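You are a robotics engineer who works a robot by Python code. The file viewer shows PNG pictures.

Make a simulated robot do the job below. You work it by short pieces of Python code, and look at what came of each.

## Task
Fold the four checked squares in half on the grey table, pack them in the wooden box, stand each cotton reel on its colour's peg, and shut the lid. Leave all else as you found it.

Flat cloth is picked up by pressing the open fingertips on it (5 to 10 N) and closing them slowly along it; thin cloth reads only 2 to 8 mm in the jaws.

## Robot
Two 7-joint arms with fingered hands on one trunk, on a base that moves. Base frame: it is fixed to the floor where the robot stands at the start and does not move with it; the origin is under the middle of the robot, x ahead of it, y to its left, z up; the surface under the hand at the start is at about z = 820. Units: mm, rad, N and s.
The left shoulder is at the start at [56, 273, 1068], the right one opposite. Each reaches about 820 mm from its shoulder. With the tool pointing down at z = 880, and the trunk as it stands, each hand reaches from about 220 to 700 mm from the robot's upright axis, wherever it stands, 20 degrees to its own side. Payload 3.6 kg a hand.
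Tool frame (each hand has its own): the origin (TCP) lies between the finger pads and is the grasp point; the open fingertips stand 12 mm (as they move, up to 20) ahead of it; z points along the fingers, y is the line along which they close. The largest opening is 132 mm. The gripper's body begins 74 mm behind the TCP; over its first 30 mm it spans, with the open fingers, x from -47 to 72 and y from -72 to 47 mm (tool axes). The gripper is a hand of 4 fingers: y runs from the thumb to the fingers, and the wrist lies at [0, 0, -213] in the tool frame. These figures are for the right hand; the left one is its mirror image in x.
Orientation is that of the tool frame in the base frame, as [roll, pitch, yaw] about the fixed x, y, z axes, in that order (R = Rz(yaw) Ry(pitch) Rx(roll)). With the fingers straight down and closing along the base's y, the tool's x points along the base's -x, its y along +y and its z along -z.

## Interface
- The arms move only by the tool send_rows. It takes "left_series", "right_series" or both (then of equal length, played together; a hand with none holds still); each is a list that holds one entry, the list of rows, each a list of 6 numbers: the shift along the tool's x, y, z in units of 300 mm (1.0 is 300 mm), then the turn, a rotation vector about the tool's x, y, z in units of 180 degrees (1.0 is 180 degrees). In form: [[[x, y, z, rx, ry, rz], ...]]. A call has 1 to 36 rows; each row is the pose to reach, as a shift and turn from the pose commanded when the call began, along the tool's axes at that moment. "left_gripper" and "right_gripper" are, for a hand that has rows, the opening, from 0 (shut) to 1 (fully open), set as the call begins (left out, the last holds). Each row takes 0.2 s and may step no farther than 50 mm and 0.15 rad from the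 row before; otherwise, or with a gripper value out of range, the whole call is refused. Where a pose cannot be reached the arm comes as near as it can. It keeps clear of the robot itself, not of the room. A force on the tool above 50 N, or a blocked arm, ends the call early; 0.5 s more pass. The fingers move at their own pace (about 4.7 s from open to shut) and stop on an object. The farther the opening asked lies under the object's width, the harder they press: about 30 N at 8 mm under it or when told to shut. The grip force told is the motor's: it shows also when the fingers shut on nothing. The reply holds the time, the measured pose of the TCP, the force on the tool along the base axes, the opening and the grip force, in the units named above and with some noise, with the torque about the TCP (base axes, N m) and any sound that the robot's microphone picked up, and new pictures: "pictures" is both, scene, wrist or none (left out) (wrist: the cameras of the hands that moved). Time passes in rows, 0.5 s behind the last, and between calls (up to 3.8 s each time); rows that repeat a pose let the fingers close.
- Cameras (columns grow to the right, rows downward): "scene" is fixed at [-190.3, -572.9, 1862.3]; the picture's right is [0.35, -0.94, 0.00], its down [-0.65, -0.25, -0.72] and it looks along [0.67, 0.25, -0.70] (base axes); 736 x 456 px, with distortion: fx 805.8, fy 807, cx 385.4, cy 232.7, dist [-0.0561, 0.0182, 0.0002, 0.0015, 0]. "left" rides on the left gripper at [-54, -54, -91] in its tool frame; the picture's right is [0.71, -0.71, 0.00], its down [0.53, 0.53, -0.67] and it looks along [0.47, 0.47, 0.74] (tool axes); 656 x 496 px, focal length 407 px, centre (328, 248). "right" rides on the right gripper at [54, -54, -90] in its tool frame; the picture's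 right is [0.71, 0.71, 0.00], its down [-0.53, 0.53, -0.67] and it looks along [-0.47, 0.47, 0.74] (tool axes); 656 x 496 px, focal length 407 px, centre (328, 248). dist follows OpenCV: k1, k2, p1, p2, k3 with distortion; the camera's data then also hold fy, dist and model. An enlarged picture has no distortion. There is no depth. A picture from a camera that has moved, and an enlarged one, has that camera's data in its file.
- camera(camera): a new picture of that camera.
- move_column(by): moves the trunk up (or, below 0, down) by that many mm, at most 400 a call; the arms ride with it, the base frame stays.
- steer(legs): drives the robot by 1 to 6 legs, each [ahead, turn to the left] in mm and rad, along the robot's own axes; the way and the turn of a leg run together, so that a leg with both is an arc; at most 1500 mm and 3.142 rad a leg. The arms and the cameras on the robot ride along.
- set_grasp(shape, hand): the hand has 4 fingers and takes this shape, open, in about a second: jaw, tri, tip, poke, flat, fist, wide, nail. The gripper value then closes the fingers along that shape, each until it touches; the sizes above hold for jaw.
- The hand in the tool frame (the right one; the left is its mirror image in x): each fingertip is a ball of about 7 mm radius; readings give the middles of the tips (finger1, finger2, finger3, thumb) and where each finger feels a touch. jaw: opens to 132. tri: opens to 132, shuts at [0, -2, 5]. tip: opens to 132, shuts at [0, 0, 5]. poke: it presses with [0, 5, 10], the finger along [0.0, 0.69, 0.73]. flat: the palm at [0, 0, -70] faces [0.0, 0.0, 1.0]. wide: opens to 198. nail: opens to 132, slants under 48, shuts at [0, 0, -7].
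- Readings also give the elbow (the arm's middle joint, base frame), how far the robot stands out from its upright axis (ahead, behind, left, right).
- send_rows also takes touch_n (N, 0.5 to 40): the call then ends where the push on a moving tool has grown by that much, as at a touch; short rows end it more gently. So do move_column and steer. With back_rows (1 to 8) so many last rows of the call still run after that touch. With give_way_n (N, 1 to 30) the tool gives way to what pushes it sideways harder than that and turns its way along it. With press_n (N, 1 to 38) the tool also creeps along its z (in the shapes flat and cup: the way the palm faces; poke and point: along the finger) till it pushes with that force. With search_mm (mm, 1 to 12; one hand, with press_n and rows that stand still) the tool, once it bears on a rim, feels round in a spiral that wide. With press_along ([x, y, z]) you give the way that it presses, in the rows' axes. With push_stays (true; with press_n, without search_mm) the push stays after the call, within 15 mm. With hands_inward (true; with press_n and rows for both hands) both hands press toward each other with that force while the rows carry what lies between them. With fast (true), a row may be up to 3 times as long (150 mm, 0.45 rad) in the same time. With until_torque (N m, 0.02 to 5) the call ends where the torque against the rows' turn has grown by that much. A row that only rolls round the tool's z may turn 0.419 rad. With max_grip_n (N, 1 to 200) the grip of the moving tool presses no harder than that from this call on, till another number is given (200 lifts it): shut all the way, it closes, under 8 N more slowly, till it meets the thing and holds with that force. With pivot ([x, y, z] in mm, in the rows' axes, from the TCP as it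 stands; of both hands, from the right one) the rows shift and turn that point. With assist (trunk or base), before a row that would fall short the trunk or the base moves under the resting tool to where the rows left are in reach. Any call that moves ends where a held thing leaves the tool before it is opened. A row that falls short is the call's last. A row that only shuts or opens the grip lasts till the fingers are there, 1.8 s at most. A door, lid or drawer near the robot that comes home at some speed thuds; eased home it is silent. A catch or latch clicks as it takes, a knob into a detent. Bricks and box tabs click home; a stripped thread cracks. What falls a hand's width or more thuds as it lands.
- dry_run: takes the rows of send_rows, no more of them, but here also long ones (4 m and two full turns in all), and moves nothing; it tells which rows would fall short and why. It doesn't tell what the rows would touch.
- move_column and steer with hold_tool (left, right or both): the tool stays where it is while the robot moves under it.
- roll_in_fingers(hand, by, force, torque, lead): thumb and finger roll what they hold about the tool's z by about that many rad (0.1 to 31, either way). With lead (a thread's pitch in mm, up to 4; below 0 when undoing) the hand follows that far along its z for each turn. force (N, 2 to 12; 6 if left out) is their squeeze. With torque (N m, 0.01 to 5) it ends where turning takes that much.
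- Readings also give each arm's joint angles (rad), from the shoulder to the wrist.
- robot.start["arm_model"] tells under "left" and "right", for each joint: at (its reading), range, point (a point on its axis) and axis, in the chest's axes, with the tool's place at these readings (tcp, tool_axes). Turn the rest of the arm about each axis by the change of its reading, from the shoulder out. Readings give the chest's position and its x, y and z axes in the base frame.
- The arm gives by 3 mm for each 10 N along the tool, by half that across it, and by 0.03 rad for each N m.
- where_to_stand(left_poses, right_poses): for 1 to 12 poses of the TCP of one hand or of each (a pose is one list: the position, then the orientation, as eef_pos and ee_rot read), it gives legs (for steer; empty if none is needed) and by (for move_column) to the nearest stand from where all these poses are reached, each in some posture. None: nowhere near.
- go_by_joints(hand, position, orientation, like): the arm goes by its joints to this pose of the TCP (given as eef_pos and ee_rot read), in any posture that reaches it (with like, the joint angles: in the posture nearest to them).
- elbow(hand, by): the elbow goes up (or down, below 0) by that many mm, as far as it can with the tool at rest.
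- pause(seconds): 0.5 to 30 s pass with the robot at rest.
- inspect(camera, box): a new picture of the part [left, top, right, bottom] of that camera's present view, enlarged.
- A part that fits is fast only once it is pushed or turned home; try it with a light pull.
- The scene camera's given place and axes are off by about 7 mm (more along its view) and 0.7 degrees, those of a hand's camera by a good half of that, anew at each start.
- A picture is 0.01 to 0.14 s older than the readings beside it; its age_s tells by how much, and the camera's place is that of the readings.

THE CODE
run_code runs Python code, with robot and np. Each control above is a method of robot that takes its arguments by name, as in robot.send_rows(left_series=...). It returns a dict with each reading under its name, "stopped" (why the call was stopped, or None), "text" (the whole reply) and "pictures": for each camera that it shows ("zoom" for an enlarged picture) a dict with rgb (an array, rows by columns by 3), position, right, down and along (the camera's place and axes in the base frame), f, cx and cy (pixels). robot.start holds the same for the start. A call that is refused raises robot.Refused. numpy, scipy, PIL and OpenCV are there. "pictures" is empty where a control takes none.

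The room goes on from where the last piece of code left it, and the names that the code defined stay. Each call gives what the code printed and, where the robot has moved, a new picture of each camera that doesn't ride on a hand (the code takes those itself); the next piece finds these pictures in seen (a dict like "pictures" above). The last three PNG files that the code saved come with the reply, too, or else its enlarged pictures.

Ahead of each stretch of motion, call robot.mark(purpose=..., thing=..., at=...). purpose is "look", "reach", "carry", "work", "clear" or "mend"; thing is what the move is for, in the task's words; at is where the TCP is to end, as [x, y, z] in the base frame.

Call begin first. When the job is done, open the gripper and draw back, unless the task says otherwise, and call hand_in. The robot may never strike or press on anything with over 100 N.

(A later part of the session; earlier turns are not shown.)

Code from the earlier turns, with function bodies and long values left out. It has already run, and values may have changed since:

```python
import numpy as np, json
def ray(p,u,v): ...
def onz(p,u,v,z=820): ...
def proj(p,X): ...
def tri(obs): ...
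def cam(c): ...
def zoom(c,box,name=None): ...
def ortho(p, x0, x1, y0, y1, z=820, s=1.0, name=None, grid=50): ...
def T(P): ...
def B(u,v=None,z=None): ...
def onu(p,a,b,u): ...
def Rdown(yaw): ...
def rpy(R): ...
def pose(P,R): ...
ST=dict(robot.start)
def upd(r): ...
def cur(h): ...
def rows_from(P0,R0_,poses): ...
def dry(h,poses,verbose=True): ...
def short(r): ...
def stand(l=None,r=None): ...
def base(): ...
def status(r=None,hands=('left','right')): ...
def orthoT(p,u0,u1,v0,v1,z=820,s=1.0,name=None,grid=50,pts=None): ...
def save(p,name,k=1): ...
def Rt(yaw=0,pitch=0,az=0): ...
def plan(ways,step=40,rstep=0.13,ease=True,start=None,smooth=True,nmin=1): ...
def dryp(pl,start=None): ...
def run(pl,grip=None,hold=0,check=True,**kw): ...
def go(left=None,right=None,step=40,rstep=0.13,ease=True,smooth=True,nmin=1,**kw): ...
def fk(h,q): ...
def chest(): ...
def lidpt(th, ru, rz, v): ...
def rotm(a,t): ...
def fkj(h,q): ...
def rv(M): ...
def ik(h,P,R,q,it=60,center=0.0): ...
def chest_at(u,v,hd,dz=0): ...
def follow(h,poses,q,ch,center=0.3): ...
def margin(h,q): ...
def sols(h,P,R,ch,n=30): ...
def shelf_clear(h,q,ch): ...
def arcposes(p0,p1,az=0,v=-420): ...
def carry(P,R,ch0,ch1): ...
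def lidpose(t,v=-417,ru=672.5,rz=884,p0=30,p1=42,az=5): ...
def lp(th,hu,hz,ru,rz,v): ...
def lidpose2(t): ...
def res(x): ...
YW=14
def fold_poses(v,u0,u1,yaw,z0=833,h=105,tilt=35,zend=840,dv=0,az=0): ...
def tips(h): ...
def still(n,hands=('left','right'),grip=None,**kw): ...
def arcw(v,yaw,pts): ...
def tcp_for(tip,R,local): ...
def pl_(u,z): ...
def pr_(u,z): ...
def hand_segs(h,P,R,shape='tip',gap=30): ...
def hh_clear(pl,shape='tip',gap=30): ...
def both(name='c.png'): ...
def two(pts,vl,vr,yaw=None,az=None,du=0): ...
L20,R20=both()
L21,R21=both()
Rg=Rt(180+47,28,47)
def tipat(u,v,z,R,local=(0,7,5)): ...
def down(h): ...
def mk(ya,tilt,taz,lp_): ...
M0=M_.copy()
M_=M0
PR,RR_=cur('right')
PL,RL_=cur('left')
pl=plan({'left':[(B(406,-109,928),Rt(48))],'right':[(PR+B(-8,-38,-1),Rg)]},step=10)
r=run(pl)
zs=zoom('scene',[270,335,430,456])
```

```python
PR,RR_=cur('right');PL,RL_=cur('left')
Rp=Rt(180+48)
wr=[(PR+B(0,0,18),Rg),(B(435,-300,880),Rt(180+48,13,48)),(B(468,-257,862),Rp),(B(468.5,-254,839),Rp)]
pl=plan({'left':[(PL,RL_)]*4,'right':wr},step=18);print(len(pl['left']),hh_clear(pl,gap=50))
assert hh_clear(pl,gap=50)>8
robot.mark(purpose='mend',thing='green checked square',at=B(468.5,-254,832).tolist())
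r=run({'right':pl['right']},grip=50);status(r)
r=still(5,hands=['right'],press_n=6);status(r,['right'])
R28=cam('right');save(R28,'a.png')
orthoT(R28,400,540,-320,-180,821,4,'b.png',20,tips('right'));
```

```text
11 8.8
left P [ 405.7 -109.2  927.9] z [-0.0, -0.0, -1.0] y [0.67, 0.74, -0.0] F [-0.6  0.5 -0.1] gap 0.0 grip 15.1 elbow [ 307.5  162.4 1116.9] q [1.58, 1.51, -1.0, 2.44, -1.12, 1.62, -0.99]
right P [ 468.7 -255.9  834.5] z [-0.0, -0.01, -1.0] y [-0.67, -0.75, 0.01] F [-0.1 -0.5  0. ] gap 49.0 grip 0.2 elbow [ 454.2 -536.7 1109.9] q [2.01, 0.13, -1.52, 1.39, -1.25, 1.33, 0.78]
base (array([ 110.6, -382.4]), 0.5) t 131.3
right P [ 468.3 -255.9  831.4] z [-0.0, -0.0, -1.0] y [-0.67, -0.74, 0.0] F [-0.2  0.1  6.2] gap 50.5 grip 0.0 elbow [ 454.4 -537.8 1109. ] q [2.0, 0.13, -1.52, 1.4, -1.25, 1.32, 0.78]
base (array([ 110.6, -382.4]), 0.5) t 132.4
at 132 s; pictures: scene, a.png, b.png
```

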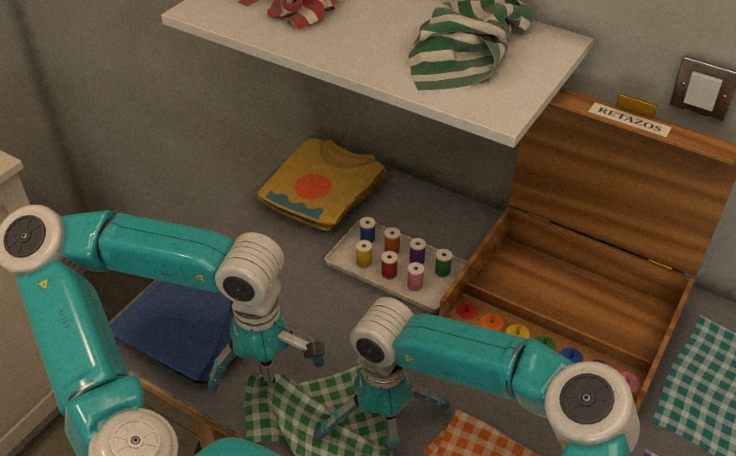

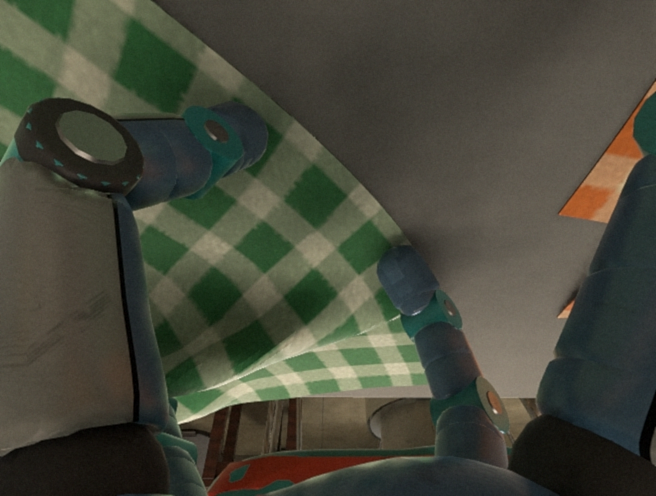

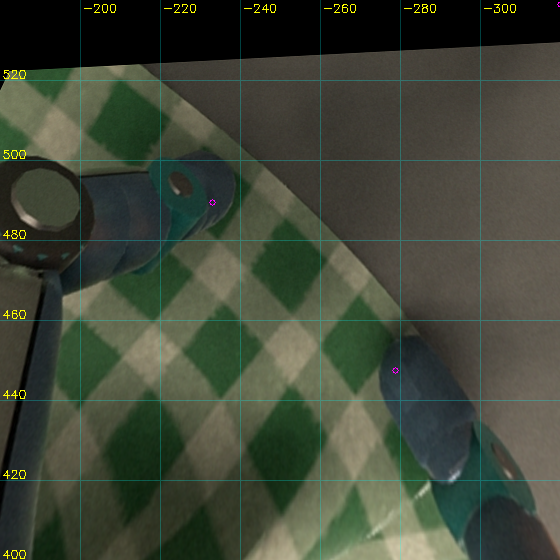

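```python
r=still(3,hands=['right'],grip=0,press_n=6,max_grip_n=15);status(r,['right']);print(ST['right_fingertips'])
R29=cam('right');save(R29,'a.png')
```

```text
STOPPED: stopped in row 3 (right hand): the held thing left the tool; the commanded pose is now the measured one
right P [ 468.4 -255.9  830.9] z [-0.0, -0.01, -1.0] y [-0.67, -0.75, 0.01] F [1.1 0.  5.7] gap 10.3 grip 0.0 elbow [ 454.4 -536.7 1107.9] q [2.0, 0.13, -1.52, 1.4, -1.25, 1.32, 0.78]
base (array([ 110.6, -382.4]), 0.5) t 138.3
  > stopped in row 3 (right hand): the held thing left the tool; the commanded pose is now the measured one
[[95.5, 0.4, -8.8], [-0.5, 9.9, 4.6], [-95.1, -0.4, -9.0], [0.3, -13.4, 4.3]]
at 138 s; pictures: scene, a.png
```

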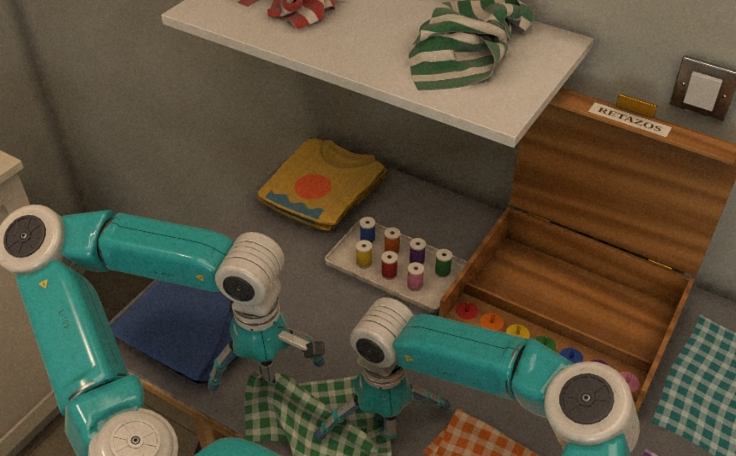

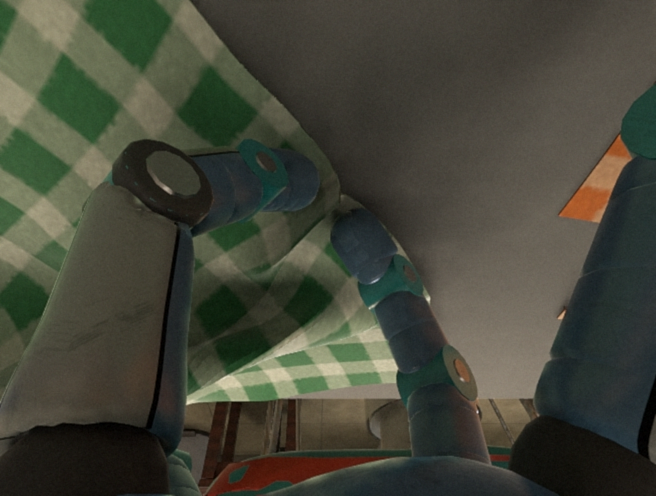

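```python
print(r['text'])
zoom('right',[220,110,460,300],'a.png');zoom('scene',[330,370,430,456],'b.png');save(cam('left'),'c.png')
```

```text
t: 138.3
left_eef_pos: [379.1, -180.6, 928.2]
left_ee_rot: [-3.14, 0.0, 2.225]
left_force: [-0.2, 0.6, 0.2]
left_mean force: [-0.2, 0.63, 0.01]
left_ft_torque: [-0.09, -0.05, -0.01]
left_finger_gap: 0.0
left_grip_force: 14.4
left_shape: tip
left_fingertips: [[-74.9, 0.4, 4.4], [0.8, 5.3, 5.7], [74.6, 0.5, 4.1], [-0.4, -6.3, 4.7]]
left_joint angles: [1.581, 1.511, -0.995, 2.442, -1.124, 1.616, -0.986]
left_elbow: [331.9, 104.9, 1117.0]
right_eef_pos: [414.5, -336.3, 830.9]
right_ee_rot: [3.136, -0.002, -0.911]
right_force: [1.1, -0.2, 5.7]
right_mean force: [0.46, 0.06, 0.55]
right_ft_torque: [0.08, -0.01, 0.0]
right_finger_gap: 10.3
right_grip_force: 0.0
right_shape: tip
right_fingertips: [[95.5, 0.4, -8.8], [-0.5, 9.9, 4.6], [-95.1, -0.4, -9.0], [0.3, -13.4, 4.3]]
right_joint angles: [2.002, 0.131, -1.522, 1.396, -1.255, 1.325, 0.78]
right_elbow: [350.1, -609.9, 1107.9]
right joints allow a turn about the tool's z of: [0.349, -3.84]
trunk travel left (down, up): [-291.0, 385.0]
robot x, y, heading: [39.8, -396.1, -0.173]
stands out: [480.0, 260.0, 610.0, 350.0]
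chest position: [59.2, -398.6, 1014.0]
chest axes: [[0.9801, -0.1701, -0.1026], [0.1711, 0.9853, 0.0], [0.1011, -0.0176, 0.9947]]
stopped in row 3 (right hand): the held thing left the tool; the commanded pose is now the measured one
at 143 s; pictures: a.png, b.png, c.png
```

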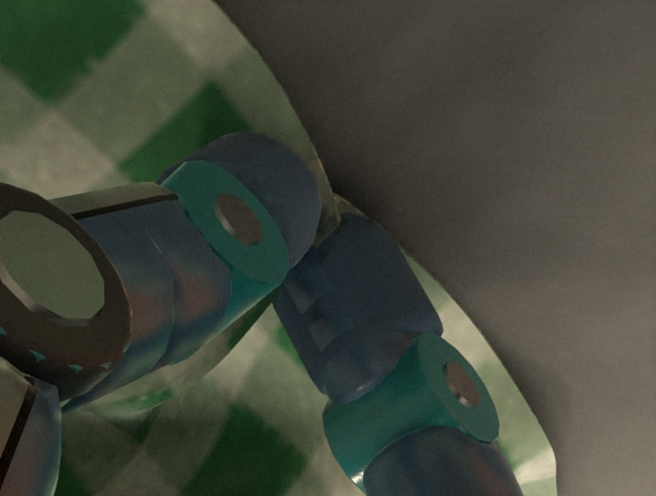

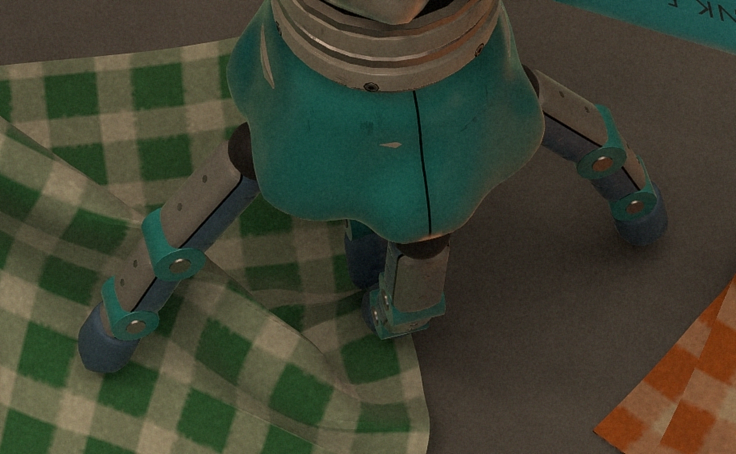

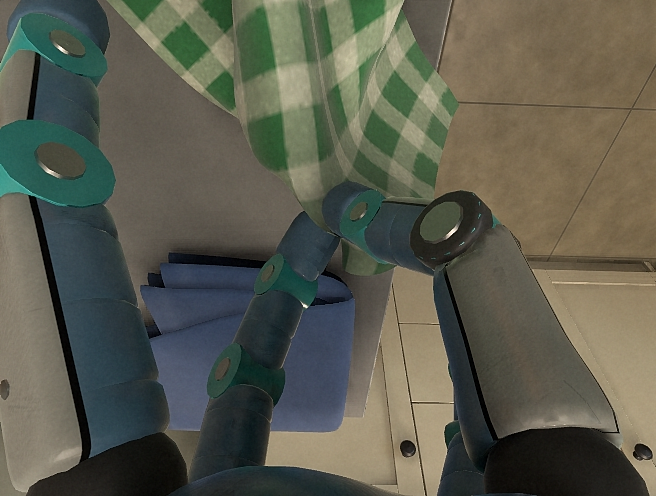

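```python
PR,RR_=cur('right')
r=go(right=[(PR+B(0,-1,16),Rt(180+48))],step=6);status(r,['right']);print(ST['right_fingertips'])
R30=cam('right');save(R30,'a.png');zoom('right',[220,110,460,300],'c.png');zoom('scene',[330,370,430,456],'b.png');
```

```text
right P [ 468.  -258.   845.4] z [-0.0, -0.01, -1.0] y [-0.67, -0.75, 0.01] F [ 0.4 -0.3 -0.2] gap 0.0 grip 15.0 elbow [ 453.8 -539.8 1116.2] q [2.02, 0.15, -1.5, 1.4, -1.24, 1.35, 0.78]
base (array([ 110.6, -382.4]), 0.5) t 147.6
[[75.5, 0.3, 4.3], [0.8, 5.1, 8.4], [-78.5, -0.2, 3.1], [0.5, -5.4, 6.8]]
at 148 s; pictures: scene, a.png, c.png, b.png
```

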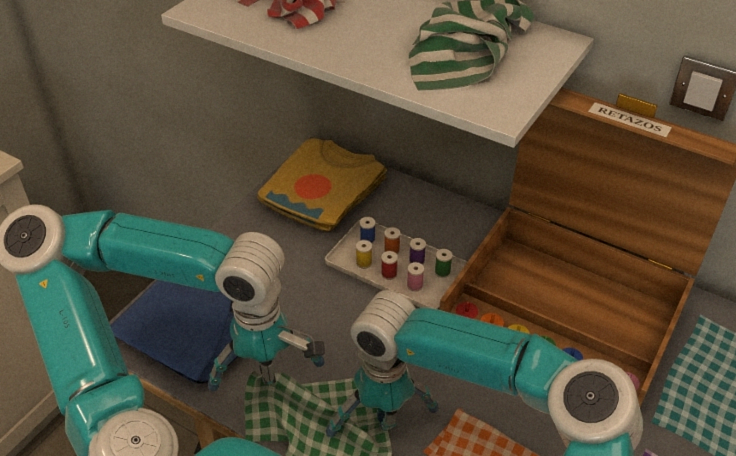

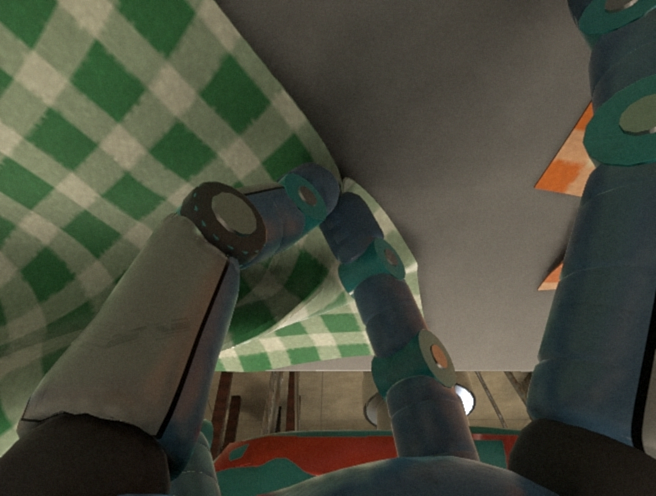

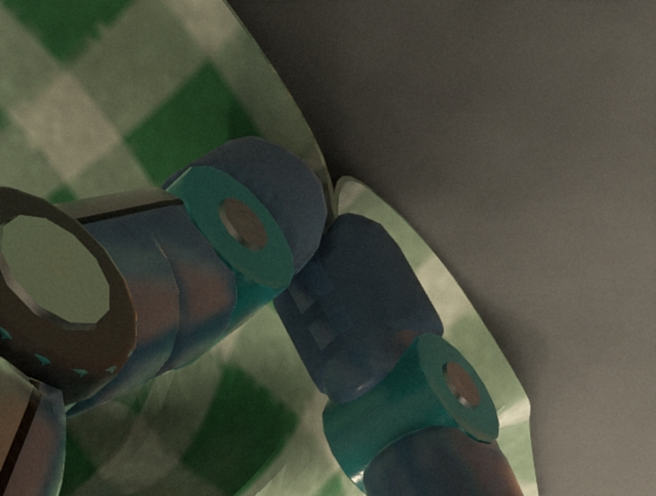

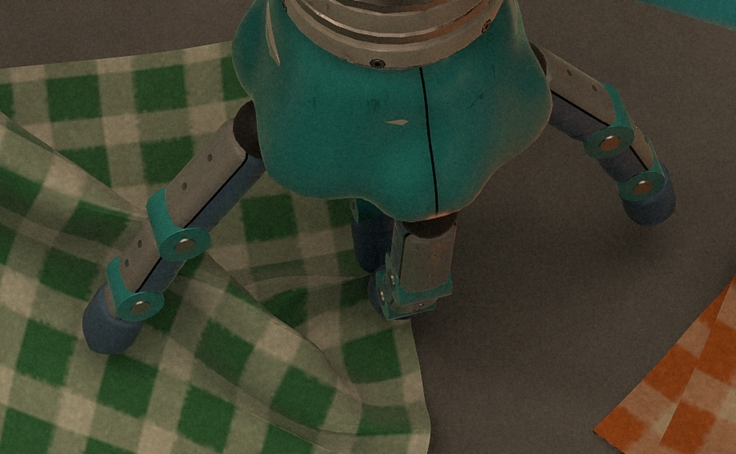

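```python
r=go(right=[(B(472,-262,872),Rt(180+48))],grip=76,nmin=13);status(r,['right'])
R31=cam('right');save(R31,'a.png');zoom('right',[220,30,480,260],'c.png');zoom('scene',[330,370,430,456],'b.png');
```

```text
right P [ 472.7 -261.7  871.6] z [-0.0, 0.0, -1.0] y [-0.67, -0.74, -0.0] F [ 0.3 -0.1 -0.1] gap 76.4 grip 0.1 elbow [ 453.2 -548.3 1130. ] q [2.05, 0.19, -1.47, 1.41, -1.21, 1.38, 0.77]
base (array([ 110.6, -382.4]), 0.5) t 150.8
at 151 s; pictures: scene, a.png, c.png, b.png
```

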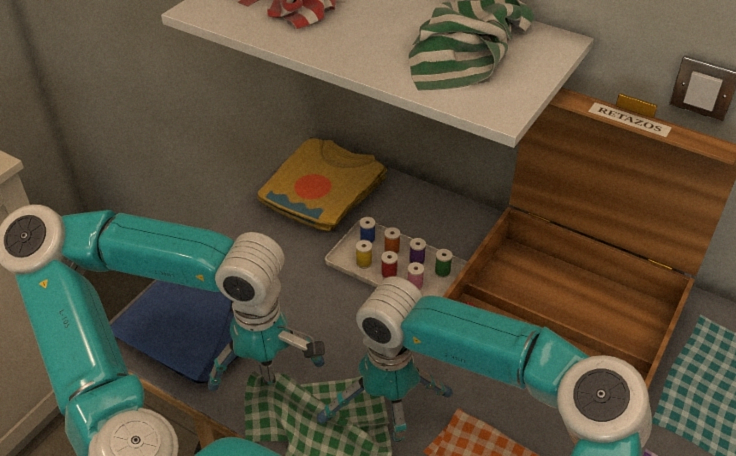

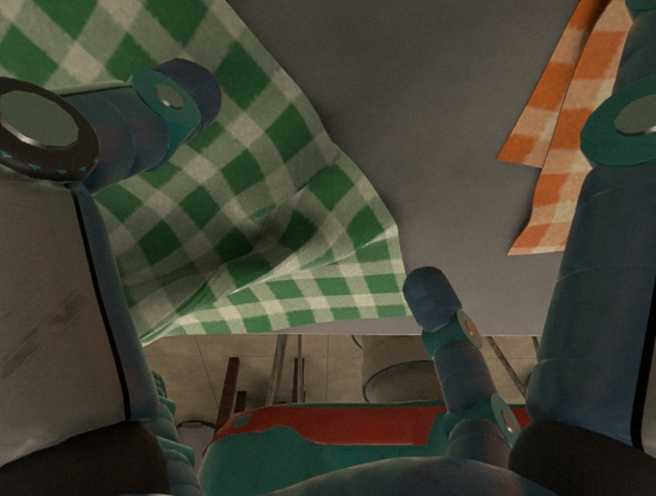

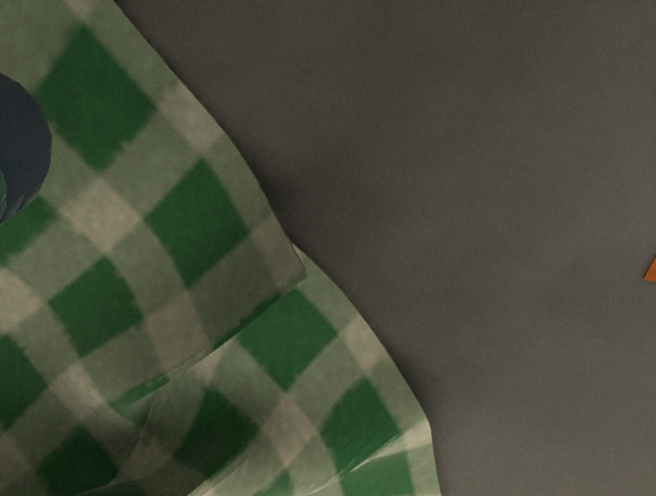

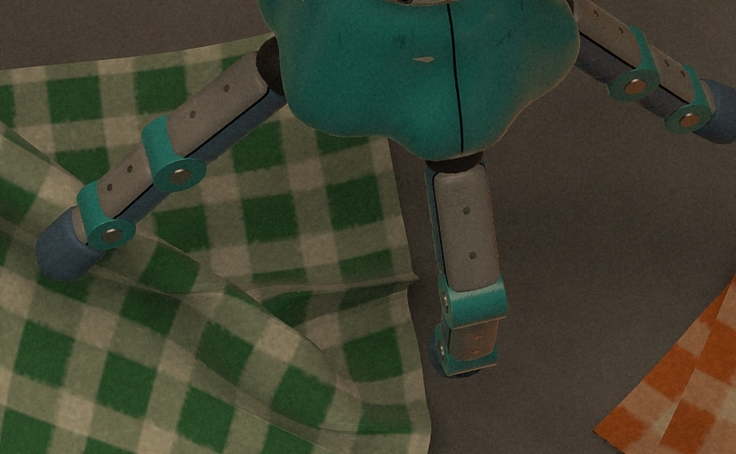

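```python
zr_=zoom('right',[220,30,480,260]);zs_=zoom('scene',[330,370,430,456])
X,e=tri([(zr_,305,278),(zs_,420,278)]);print(T(X),e)
a=orthoT(R31,380,560,-320,-160,824,4,None,20,tips('right'));b=orthoT(zs_,380,560,-320,-160,824,4,None,20)
save(np.hstack([a,b]),'a.png')
```

```text
[ 477.9 -266.2  836.2] [0.6, 0.6]
at 155 s; pictures: a.png
```

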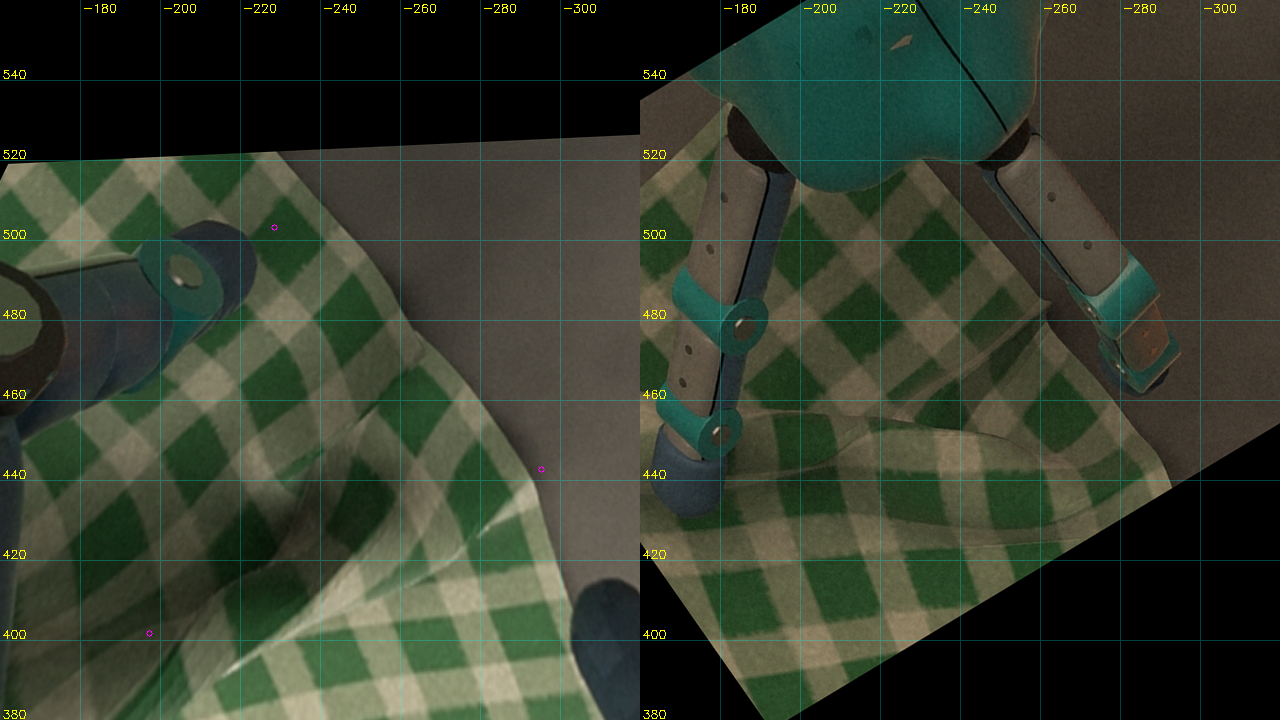

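```python
robot.mark(purpose='mend',thing='green checked square',at=B(467.5,-256.5,832).tolist())
r=go(right=[(B(467.5,-256.5,838),Rt(180+48))],grip=38,nmin=8);status(r,['right'])
r=still(4,hands=['right'],press_n=4);status(r,['right'])
zoom('right',[200,80,480,320],'a.png')
r=still(2,hands=['right'],grip=0,press_n=4,max_grip_n=15);status(r,['right']);print(ST['right_fingertips'])
zoom('right',[200,80,480,320],'b.png');
```

```text
right P [ 467.3 -256.6  837.8] z [0.0, 0.0, -1.0] y [-0.67, -0.74, -0.0] F [ 0.  -0.2  0.1] gap 38.4 grip 0.0 elbow [ 455.  -539.7 1113. ] q [2.01, 0.14, -1.51, 1.41, -1.25, 1.33, 0.79]
base (array([ 110.6, -382.4]), 0.5) t 157.1
right P [ 467.2 -256.3  832. ] z [0.0, 0.0, -1.0] y [-0.67, -0.74, -0.0] F [-0.1  0.1  1. ] gap 38.4 grip 0.0 elbow [ 455.7 -539.7 1109.9] q [2.0, 0.14, -1.52, 1.42, -1.26, 1.32, 0.8]
base (array([ 110.6, -382.4]), 0.5) t 158.2
right P [ 467.8 -255.8  833.5] z [0.0, 0.0, -1.0] y [-0.67, -0.74, -0.01] F [1.4 0.9 3.6] gap 0.0 grip 14.7 elbow [ 454.9 -539.6 1110. ] q [2.0, 0.14, -1.52, 1.41, -1.26, 1.32, 0.8]
base (array([ 110.6, -382.4]), 0.5) t 161.0
[[85.3, -0.1, 0.2], [-0.7, 8.7, 6.1], [-81.8, -0.2, 1.8], [0.2, -4.3, 6.1]]
at 161 s; pictures: scene, a.png, b.png
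```

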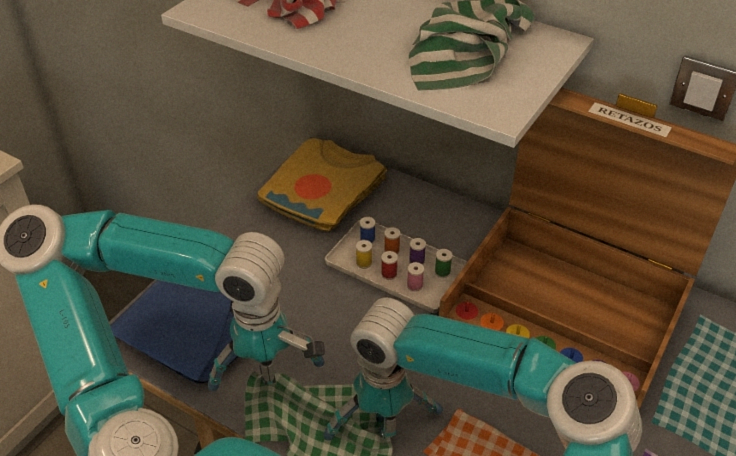

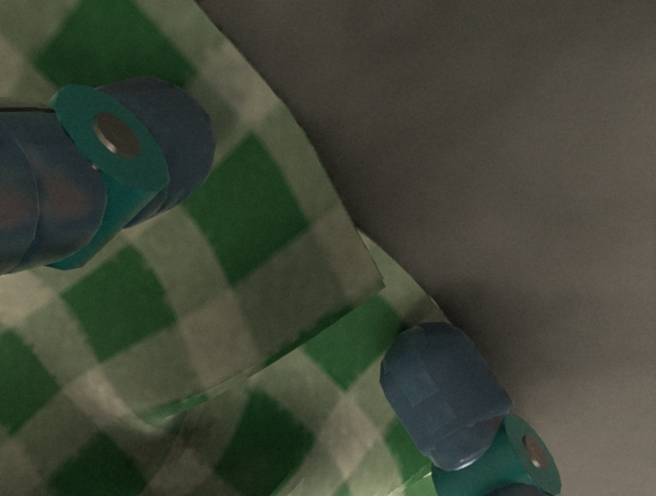

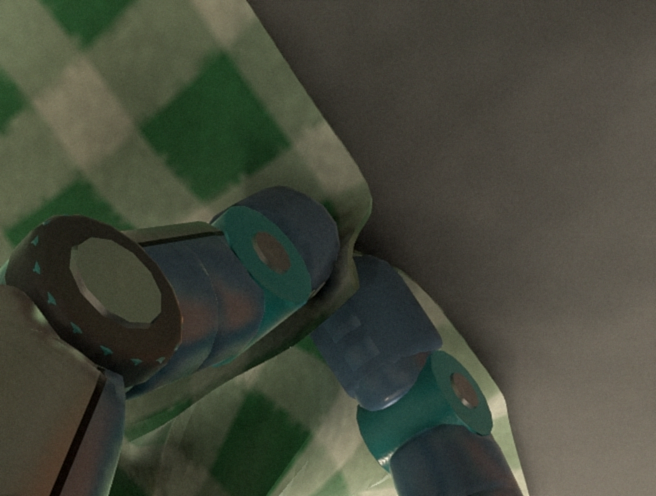

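```python
robot.mark(purpose='work',thing='green checked square',at=B(406,-293,978).tolist())
r=go(right=[(B(466,-259,848),Rt(180+48)),(B(462,-272,868),Rt(180+46))],step=12);status(r,['right'])
R32=cam('right');save(R32,'a.png')
```

```text
right P [ 461.3 -272.2  865.9] z [-0.0, 0.0, -1.0] y [-0.69, -0.72, 0.0] F [ 0.1 -0.2 -0.3] gap 0.0 grip 14.9 elbow [ 455.8 -556.9 1132. ] q [2.05, 0.22, -1.48, 1.49, -1.22, 1.36, 0.84]
base (array([ 110.6, -382.4]), 0.5) t 162.4
at 162 s; pictures: scene, a.png
```

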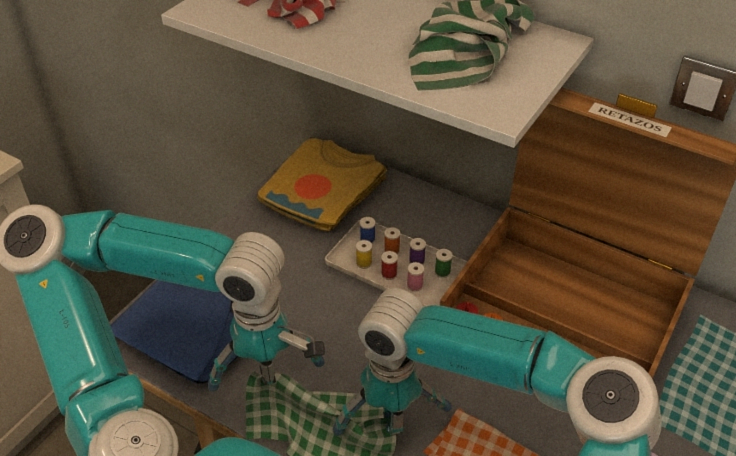

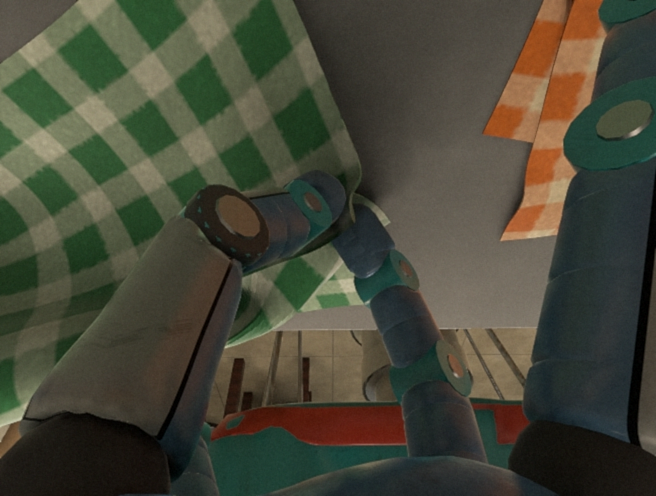

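```python
wl=[(B(408,-104,945),Rt(42)),(B(410,-97,975),Rt(28)),(B(405,-94,984),Rt(YW,-6,YW))]
wr=[(B(452,-292,915),Rt(180+40)),(B(430,-297,965),Rt(180+28)),(B(406,-297,984),Rt(180+YW,-6,YW))]
pl=plan({'left':wl,'right':wr},step=20);print(hh_clear(pl,gap=0),[round(np.linalg.norm(a[0]-b[0])) for a,b in zip(pl['left'],pl['right'])])
r=run(pl);status(r)
L33,R33=both()
zoom('scene',[200,320,450,456],'a.png');
```

```text
20.7 [186, 191, 195, 196, 198, 200, 202, 203, 203]
left P [404.1 -94.1 984.4] z [-0.1, -0.03, -0.99] y [0.97, 0.24, -0.11] F [-0.5  0.6  0.2] gap 0.0 grip 14.9 elbow [ 304.5  163.6 1121.1] q [1.58, 1.52, -0.85, 2.27, -0.92, 1.8, -1.67]
right P [ 405.8 -296.3  984. ] z [-0.1, -0.03, -0.99] y [-0.97, -0.24, 0.11] F [ 0.4 -0.3 -0.3] gap 0.0 grip 15.2 elbow [ 427.5 -578.4 1207. ] q [2.26, 0.35, -1.37, 1.54, -0.9, 1.51, 1.41]
base (array([ 110.6, -382.4]), 0.5) t 164.7
at 165 s; pictures: scene, c.png, a.png
```

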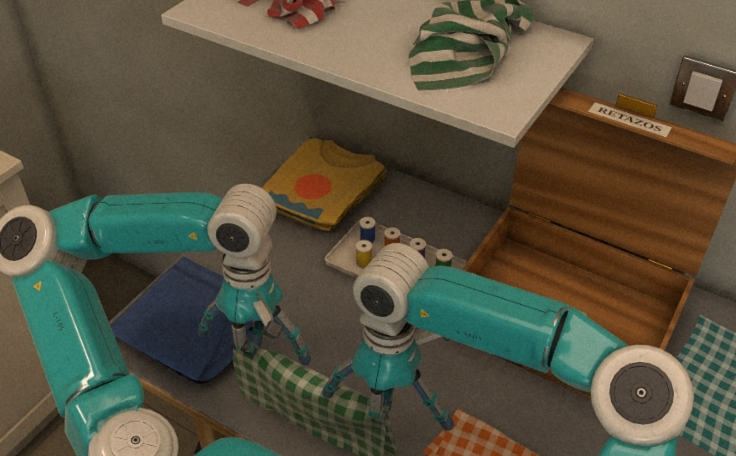

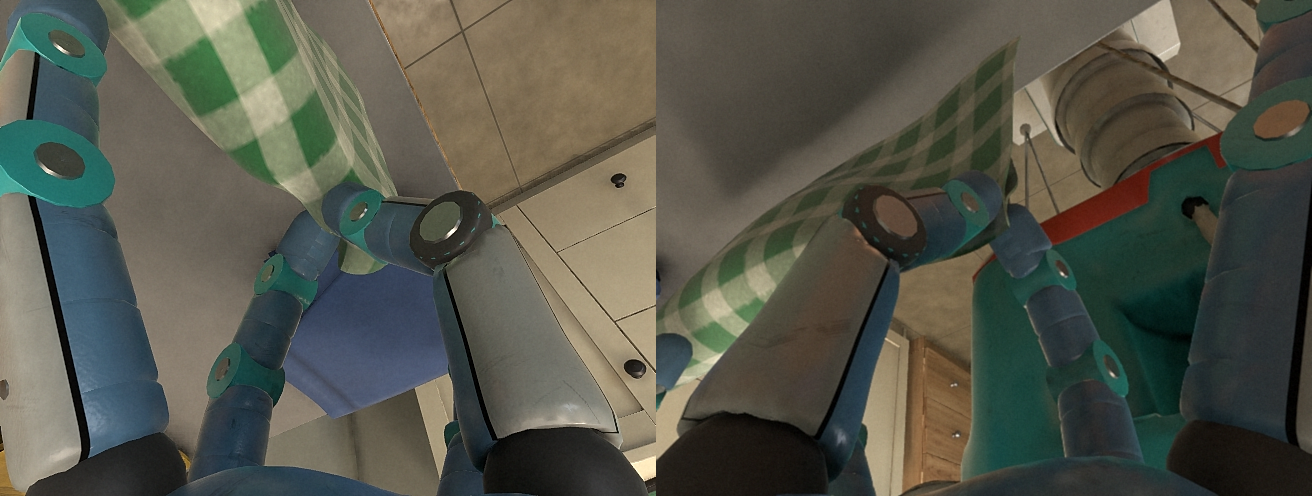

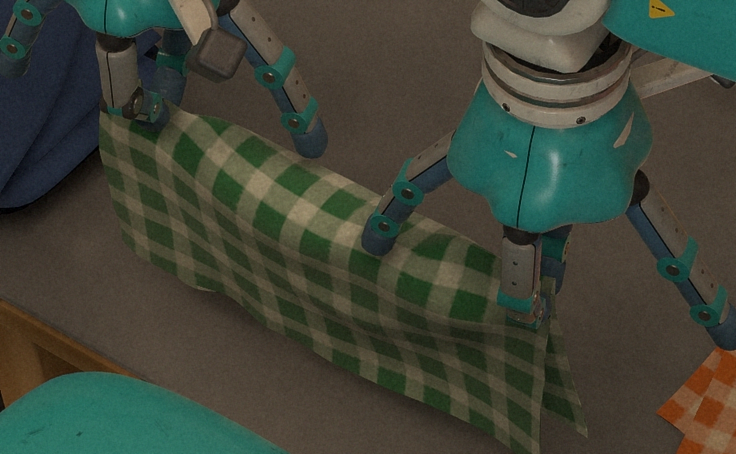

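```python
robot.mark(purpose='work',thing='green checked square',at=B(526,-100,842).tolist())
r=go(**two([(400,955,-8,-3),(425,927,-12,-6),(465,889,-18,-6),(500,860,-23,-6),(524,842,-26,-6)],-94,-297,du=2),step=16);status(r)
L34,R34=both()
zs=zoom('scene',[200,320,450,456],'a.png');
```

```text
left P [525.1 -98.9 842. ] z [-0.42, -0.1, -0.9] y [0.87, 0.22, -0.43] F [-0.9  0.4  0.1] gap 0.0 grip 15.7 elbow [ 395.2  112.2 1032. ] q [1.37, 1.13, -1.13, 1.67, -1.15, 1.8, -2.03]
right P [ 526.9 -302.7  842.2] z [-0.42, -0.1, -0.9] y [-0.87, -0.22, 0.43] F [ 0.2 -0.4 -0.1] gap 0.0 grip 15.2 elbow [ 457.8 -522.9 1049.9] q [1.84, 0.03, -1.41, 0.76, -1.06, 1.8, 0.87]
base (array([ 110.6, -382.4]), 0.5) t 168.9
at 169 s; pictures: scene, c.png, a.png
```

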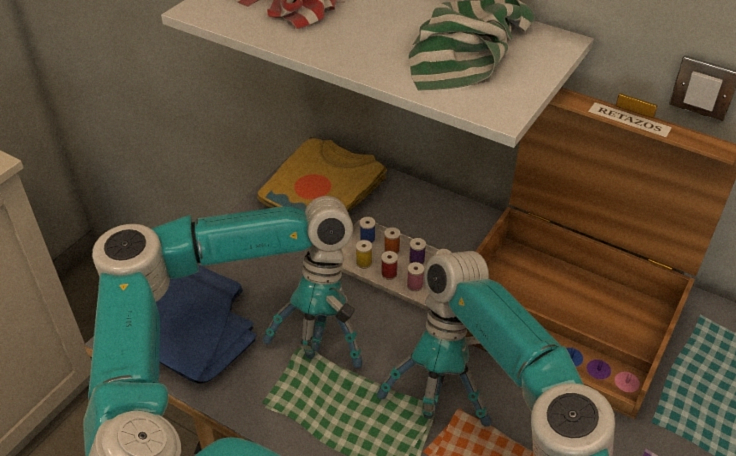

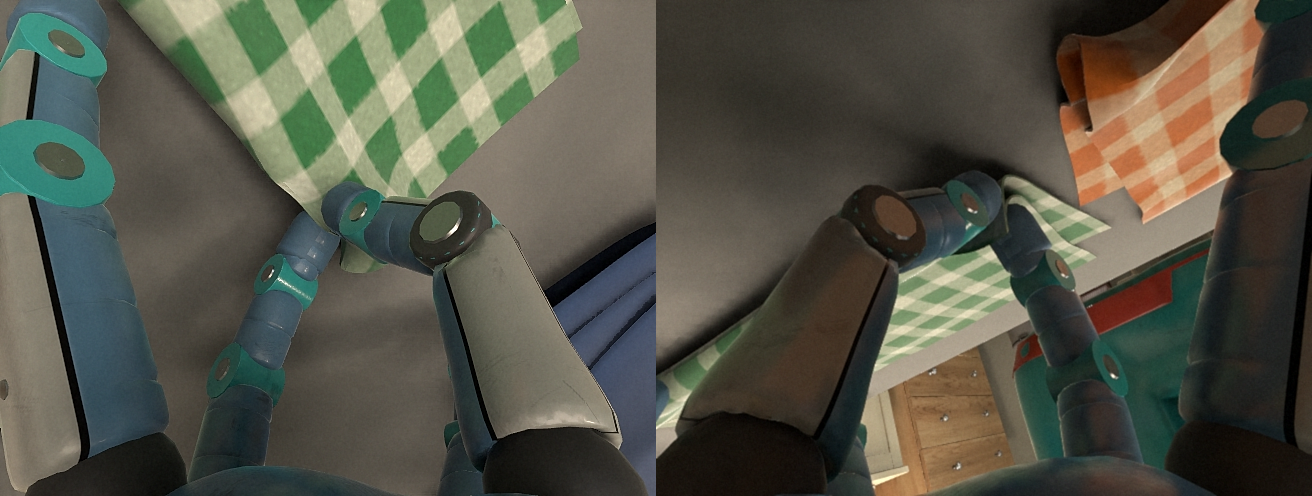

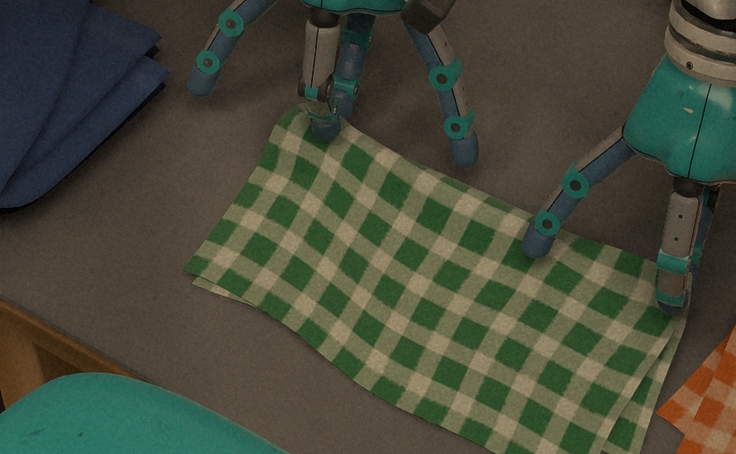

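```python
robot.mark(purpose='clear',thing='green checked square',at=B(548,-100,870).tolist())
r=go(**two([(530,841,-25,-6),(545,845,-23,-6),(548,872,-18,-6)],-94,-297,du=2),grip=22,step=6,ease=False);status(r)
L35,R35=both()
zs=zoom('scene',[240,320,560,456],'a.png');
orthoT(zs,380,600,-460,-40,823,2.5,'b.png',20);
```

```text
Traceback (most recent call last):
  File "code71", line 3, in <module>
    r=go(**two([(530,841,-25,-6),(545,845,-23,-6),(548,872,-18,-6)],-94,-297,du=2),grip=22,step=6,ease=False);status(r)
  File "code10", line 49, in go
    return run(plan(ways,step,rstep,ease,None,smooth,nmin),**kw)
  File "code10", line 34, in run
    if 'fall short' in t: raise RuntimeError('dry run: '+t)
                          ^^^^^^^^^^^^^^^^^^^^^^^^^^^^^^^^^
RuntimeError: dry run: right hand would fall short: row 1, 2, 3, 4, 5 (row 1: the arm would meet the robot's body; short by 4.0 mm and 0.0 rad; another posture of the arm reaches the last pose; with assist the robot looks for a place from which the rows are in reach)
at 169 s; pictures: scene
```

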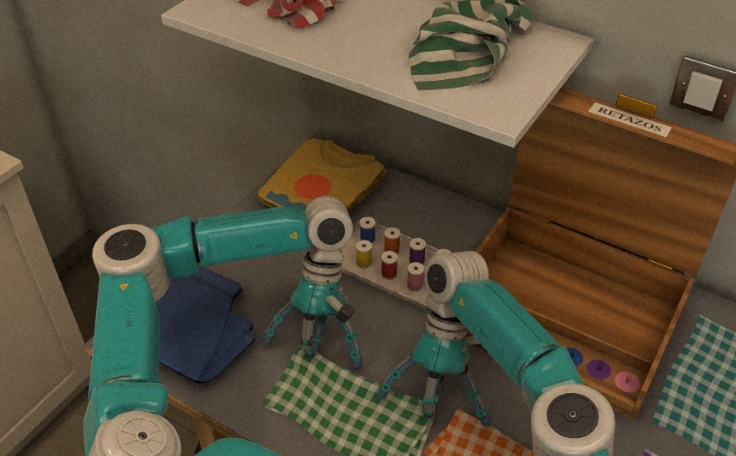

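```python
r=go(**two([(530,841,-20,-6),(544,845,-13,-6),(547,872,-6,-6)],-94,-297,du=2),grip=22,step=6,ease=False);status(r)
L35,R35=both()
zs=zoom('scene',[240,320,560,456],'a.png');
orthoT(zs,380,600,-460,-40,823,2.5,'b.png',20);
```

```text
left P [547.6 -99.6 871.6] z [-0.1, -0.03, -0.99] y [0.96, 0.24, -0.11] F [-0.3  0.3  0.1] gap 21.7 grip 0.1 elbow [ 379.7  125.4 1058. ] q [1.43, 1.22, -1.08, 1.87, -1.35, 1.69, -1.92]
right P [ 549.4 -302.3  871.6] z [-0.1, -0.02, -0.99] y [-0.96, -0.24, 0.11] F [ 0.2 -0.4 -0.2] gap 22.8 grip 0.1 elbow [ 468.4 -568.8 1096. ] q [1.92, 0.22, -1.42, 1.14, -1.22, 1.56, 1.06]
base (array([ 110.6, -382.4]), 0.5) t 171.0
at 171 s; pictures: scene, c.png, a.png, b.png
```

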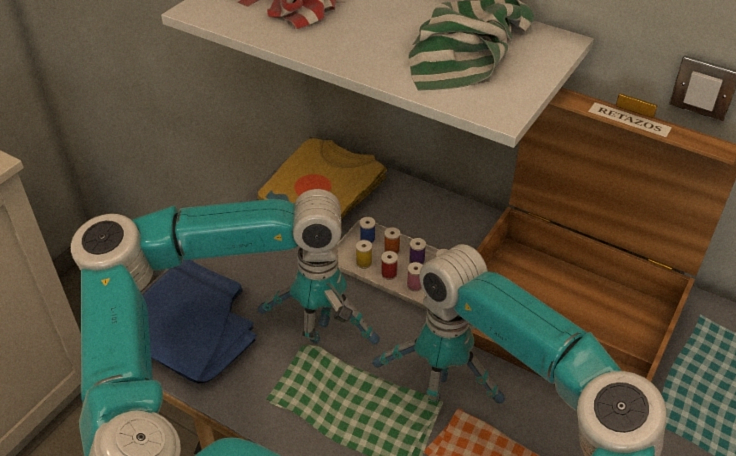

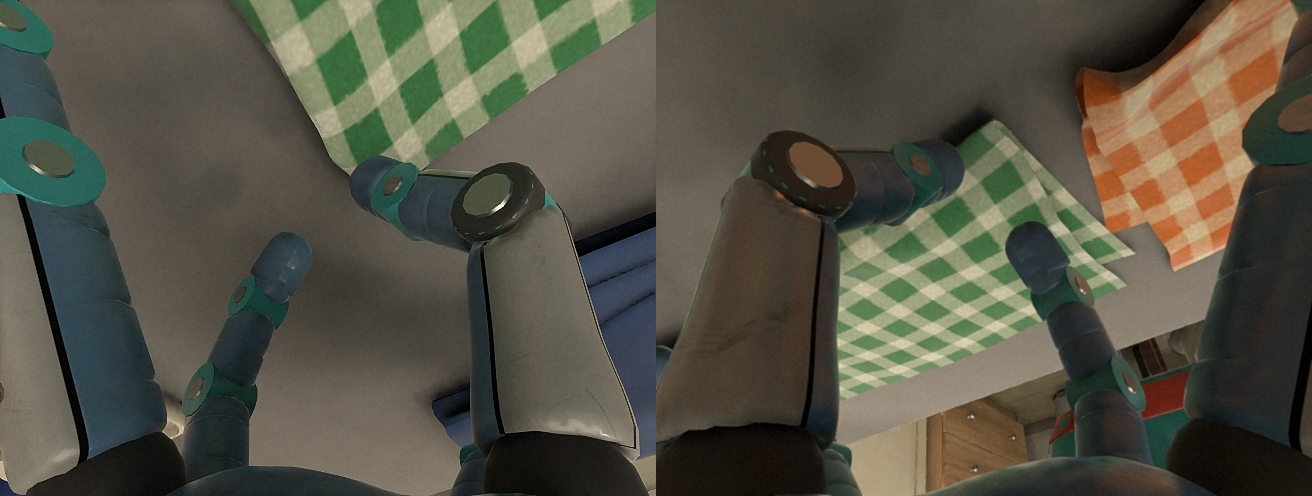

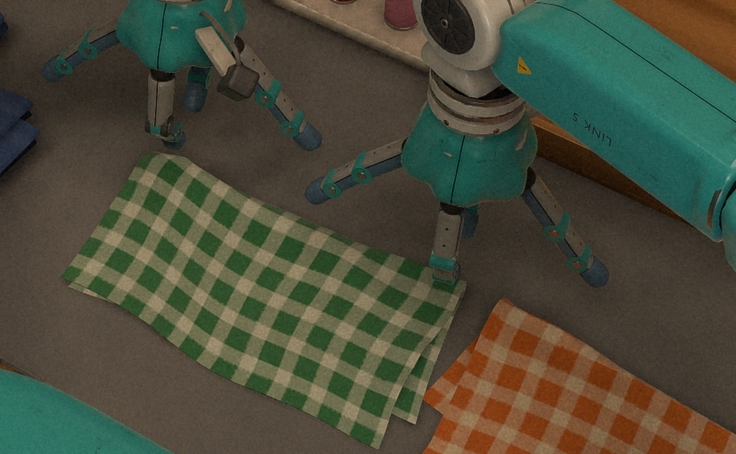

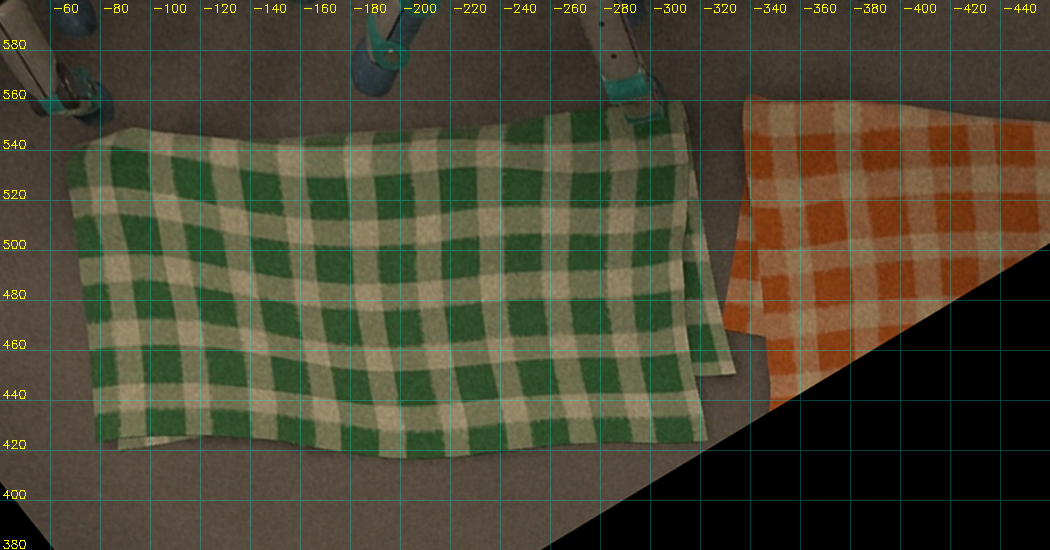

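```python
for n,o in [('nose left',[(R34,401,48),(R35,422,80)]),('bottom corner',[(R34,421,206),(R35,448,231)]),('top corner',[(R34,487,224),(R35,518,272)])]:
    X,e=tri(o);print(n,T(X),e)
X,e=tri([(R20,370,200),(R21,350,113)]);
zoom('right',[400,0,656,200],'a.png');zo=zoom('scene',[420,380,620,456],'b.png')
print([T(onz(R21,352,113,z)) for z in (825,832,840,848)])
print([T(onz(L21,160,25,z)) for z in (825,832,840,848)],[T(onz(L21,255,140,z)) for z in (825,832,840,848)])
print([T(onz(zs,505,297,z)) for z in (825,832,840,848)],[T(onz(zs,736,415,z)) for z in (825,832,840,848)])
```

```text
nose left [ 549.2 -344.7  819.4] [0.0, 0.0]
bottom corner [ 473.2 -328.3  820.7] [0.0, 0.0]
top corner [ 416.6 -350.8  818.4] [0.2, 0.2]
[array([ 549.2, -588.1,  825. ]), array([ 555.9, -588.9,  832. ]), array([ 563.5, -589.8,  840. ]), array([ 571.1, -590.7,  848. ])]
[array([ 556.3, -437.8,  825. ]), array([ 556. , -437.2,  832. ]), array([ 555.7, -436.6,  840. ]), array([ 555.4, -436. ,  848. ])] [array([ 554. , -394.5,  825. ]), array([ 553.8, -396. ,  832. ]), array([ 553.7, -397.7,  840. ]), array([ 553.5, -399.4,  848. ])]
[array([ 561.4, -340.2,  825. ]), array([ 557. , -341.9,  832. ]), array([ 552.1, -343.9,  840. ]), array([ 547.1, -345.9,  848. ])] [array([ 559. , -503.8,  825. ]), array([ 554.6, -504.4,  832. ]), array([ 549.7, -505.1,  840. ]), array([ 544.7, -505.9,  848. ])]
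at 171 s; pictures: a.png, b.png
```

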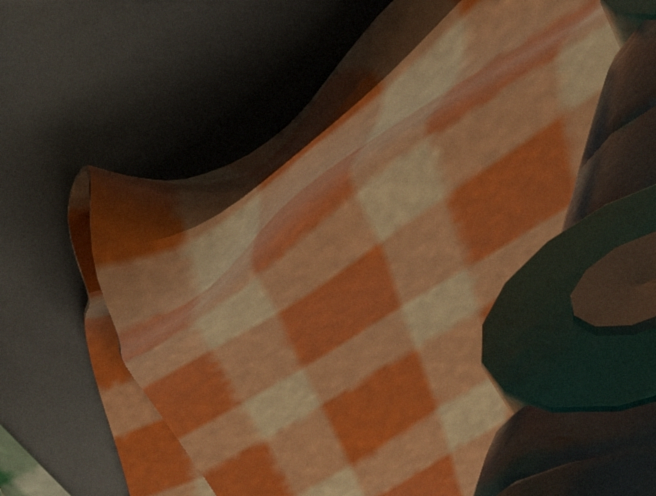

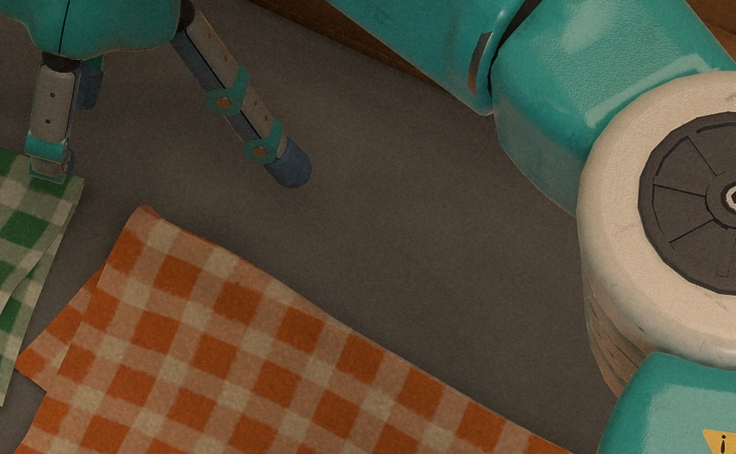

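```python
Y2=-18
wl=[(B(552,-200,885),Rt(0)),(B(542,-360,880),Rt(Y2)),(B(542,-368,855),Rt(Y2)),(B(542,-368,836),Rt(Y2))]
wr=[(B(552,-440,885),Rt(180)),(B(540,-568,880),Rt(180+Y2)),(B(540,-566,855),Rt(180+Y2)),(B(540,-566,836.5),Rt(180+Y2))]
pl=plan({'left':wl,'right':wr},step=35);print(hh_clear(pl),dryp(pl))
assert hh_clear(pl)>8
robot.mark(purpose='mend',thing='orange checked square',at=B(542,-368,836).tolist())
r=run(pl,grip=34);status(r)
L36,R36=both('b.png')
```

```text
20.1 every row is in reach
left P [ 540.9 -367.9  835.3] z [-0.0, 0.0, -1.0] y [0.95, -0.31, -0.0] F [-0.8  0.5  0.5] gap 33.1 grip 0.0 elbow [ 481.   -84.6 1035.9] q [1.63, 0.47, -1.22, 1.62, -1.56, 1.62, -1.99]
right P [ 538.8 -566.3  837.5] z [0.0, -0.0, -1.0] y [-0.95, 0.31, -0.0] F [ 0.1 -0.1 -0.1] gap 34.2 grip 0.0 elbow [ 426.5 -827.6 1107. ] q [1.74, 1.06, -1.51, 2.0, -1.4, 1.36, 1.59]
base (array([ 110.6, -382.4]), 0.5) t 173.5
at 174 s; pictures: scene, b.png
```

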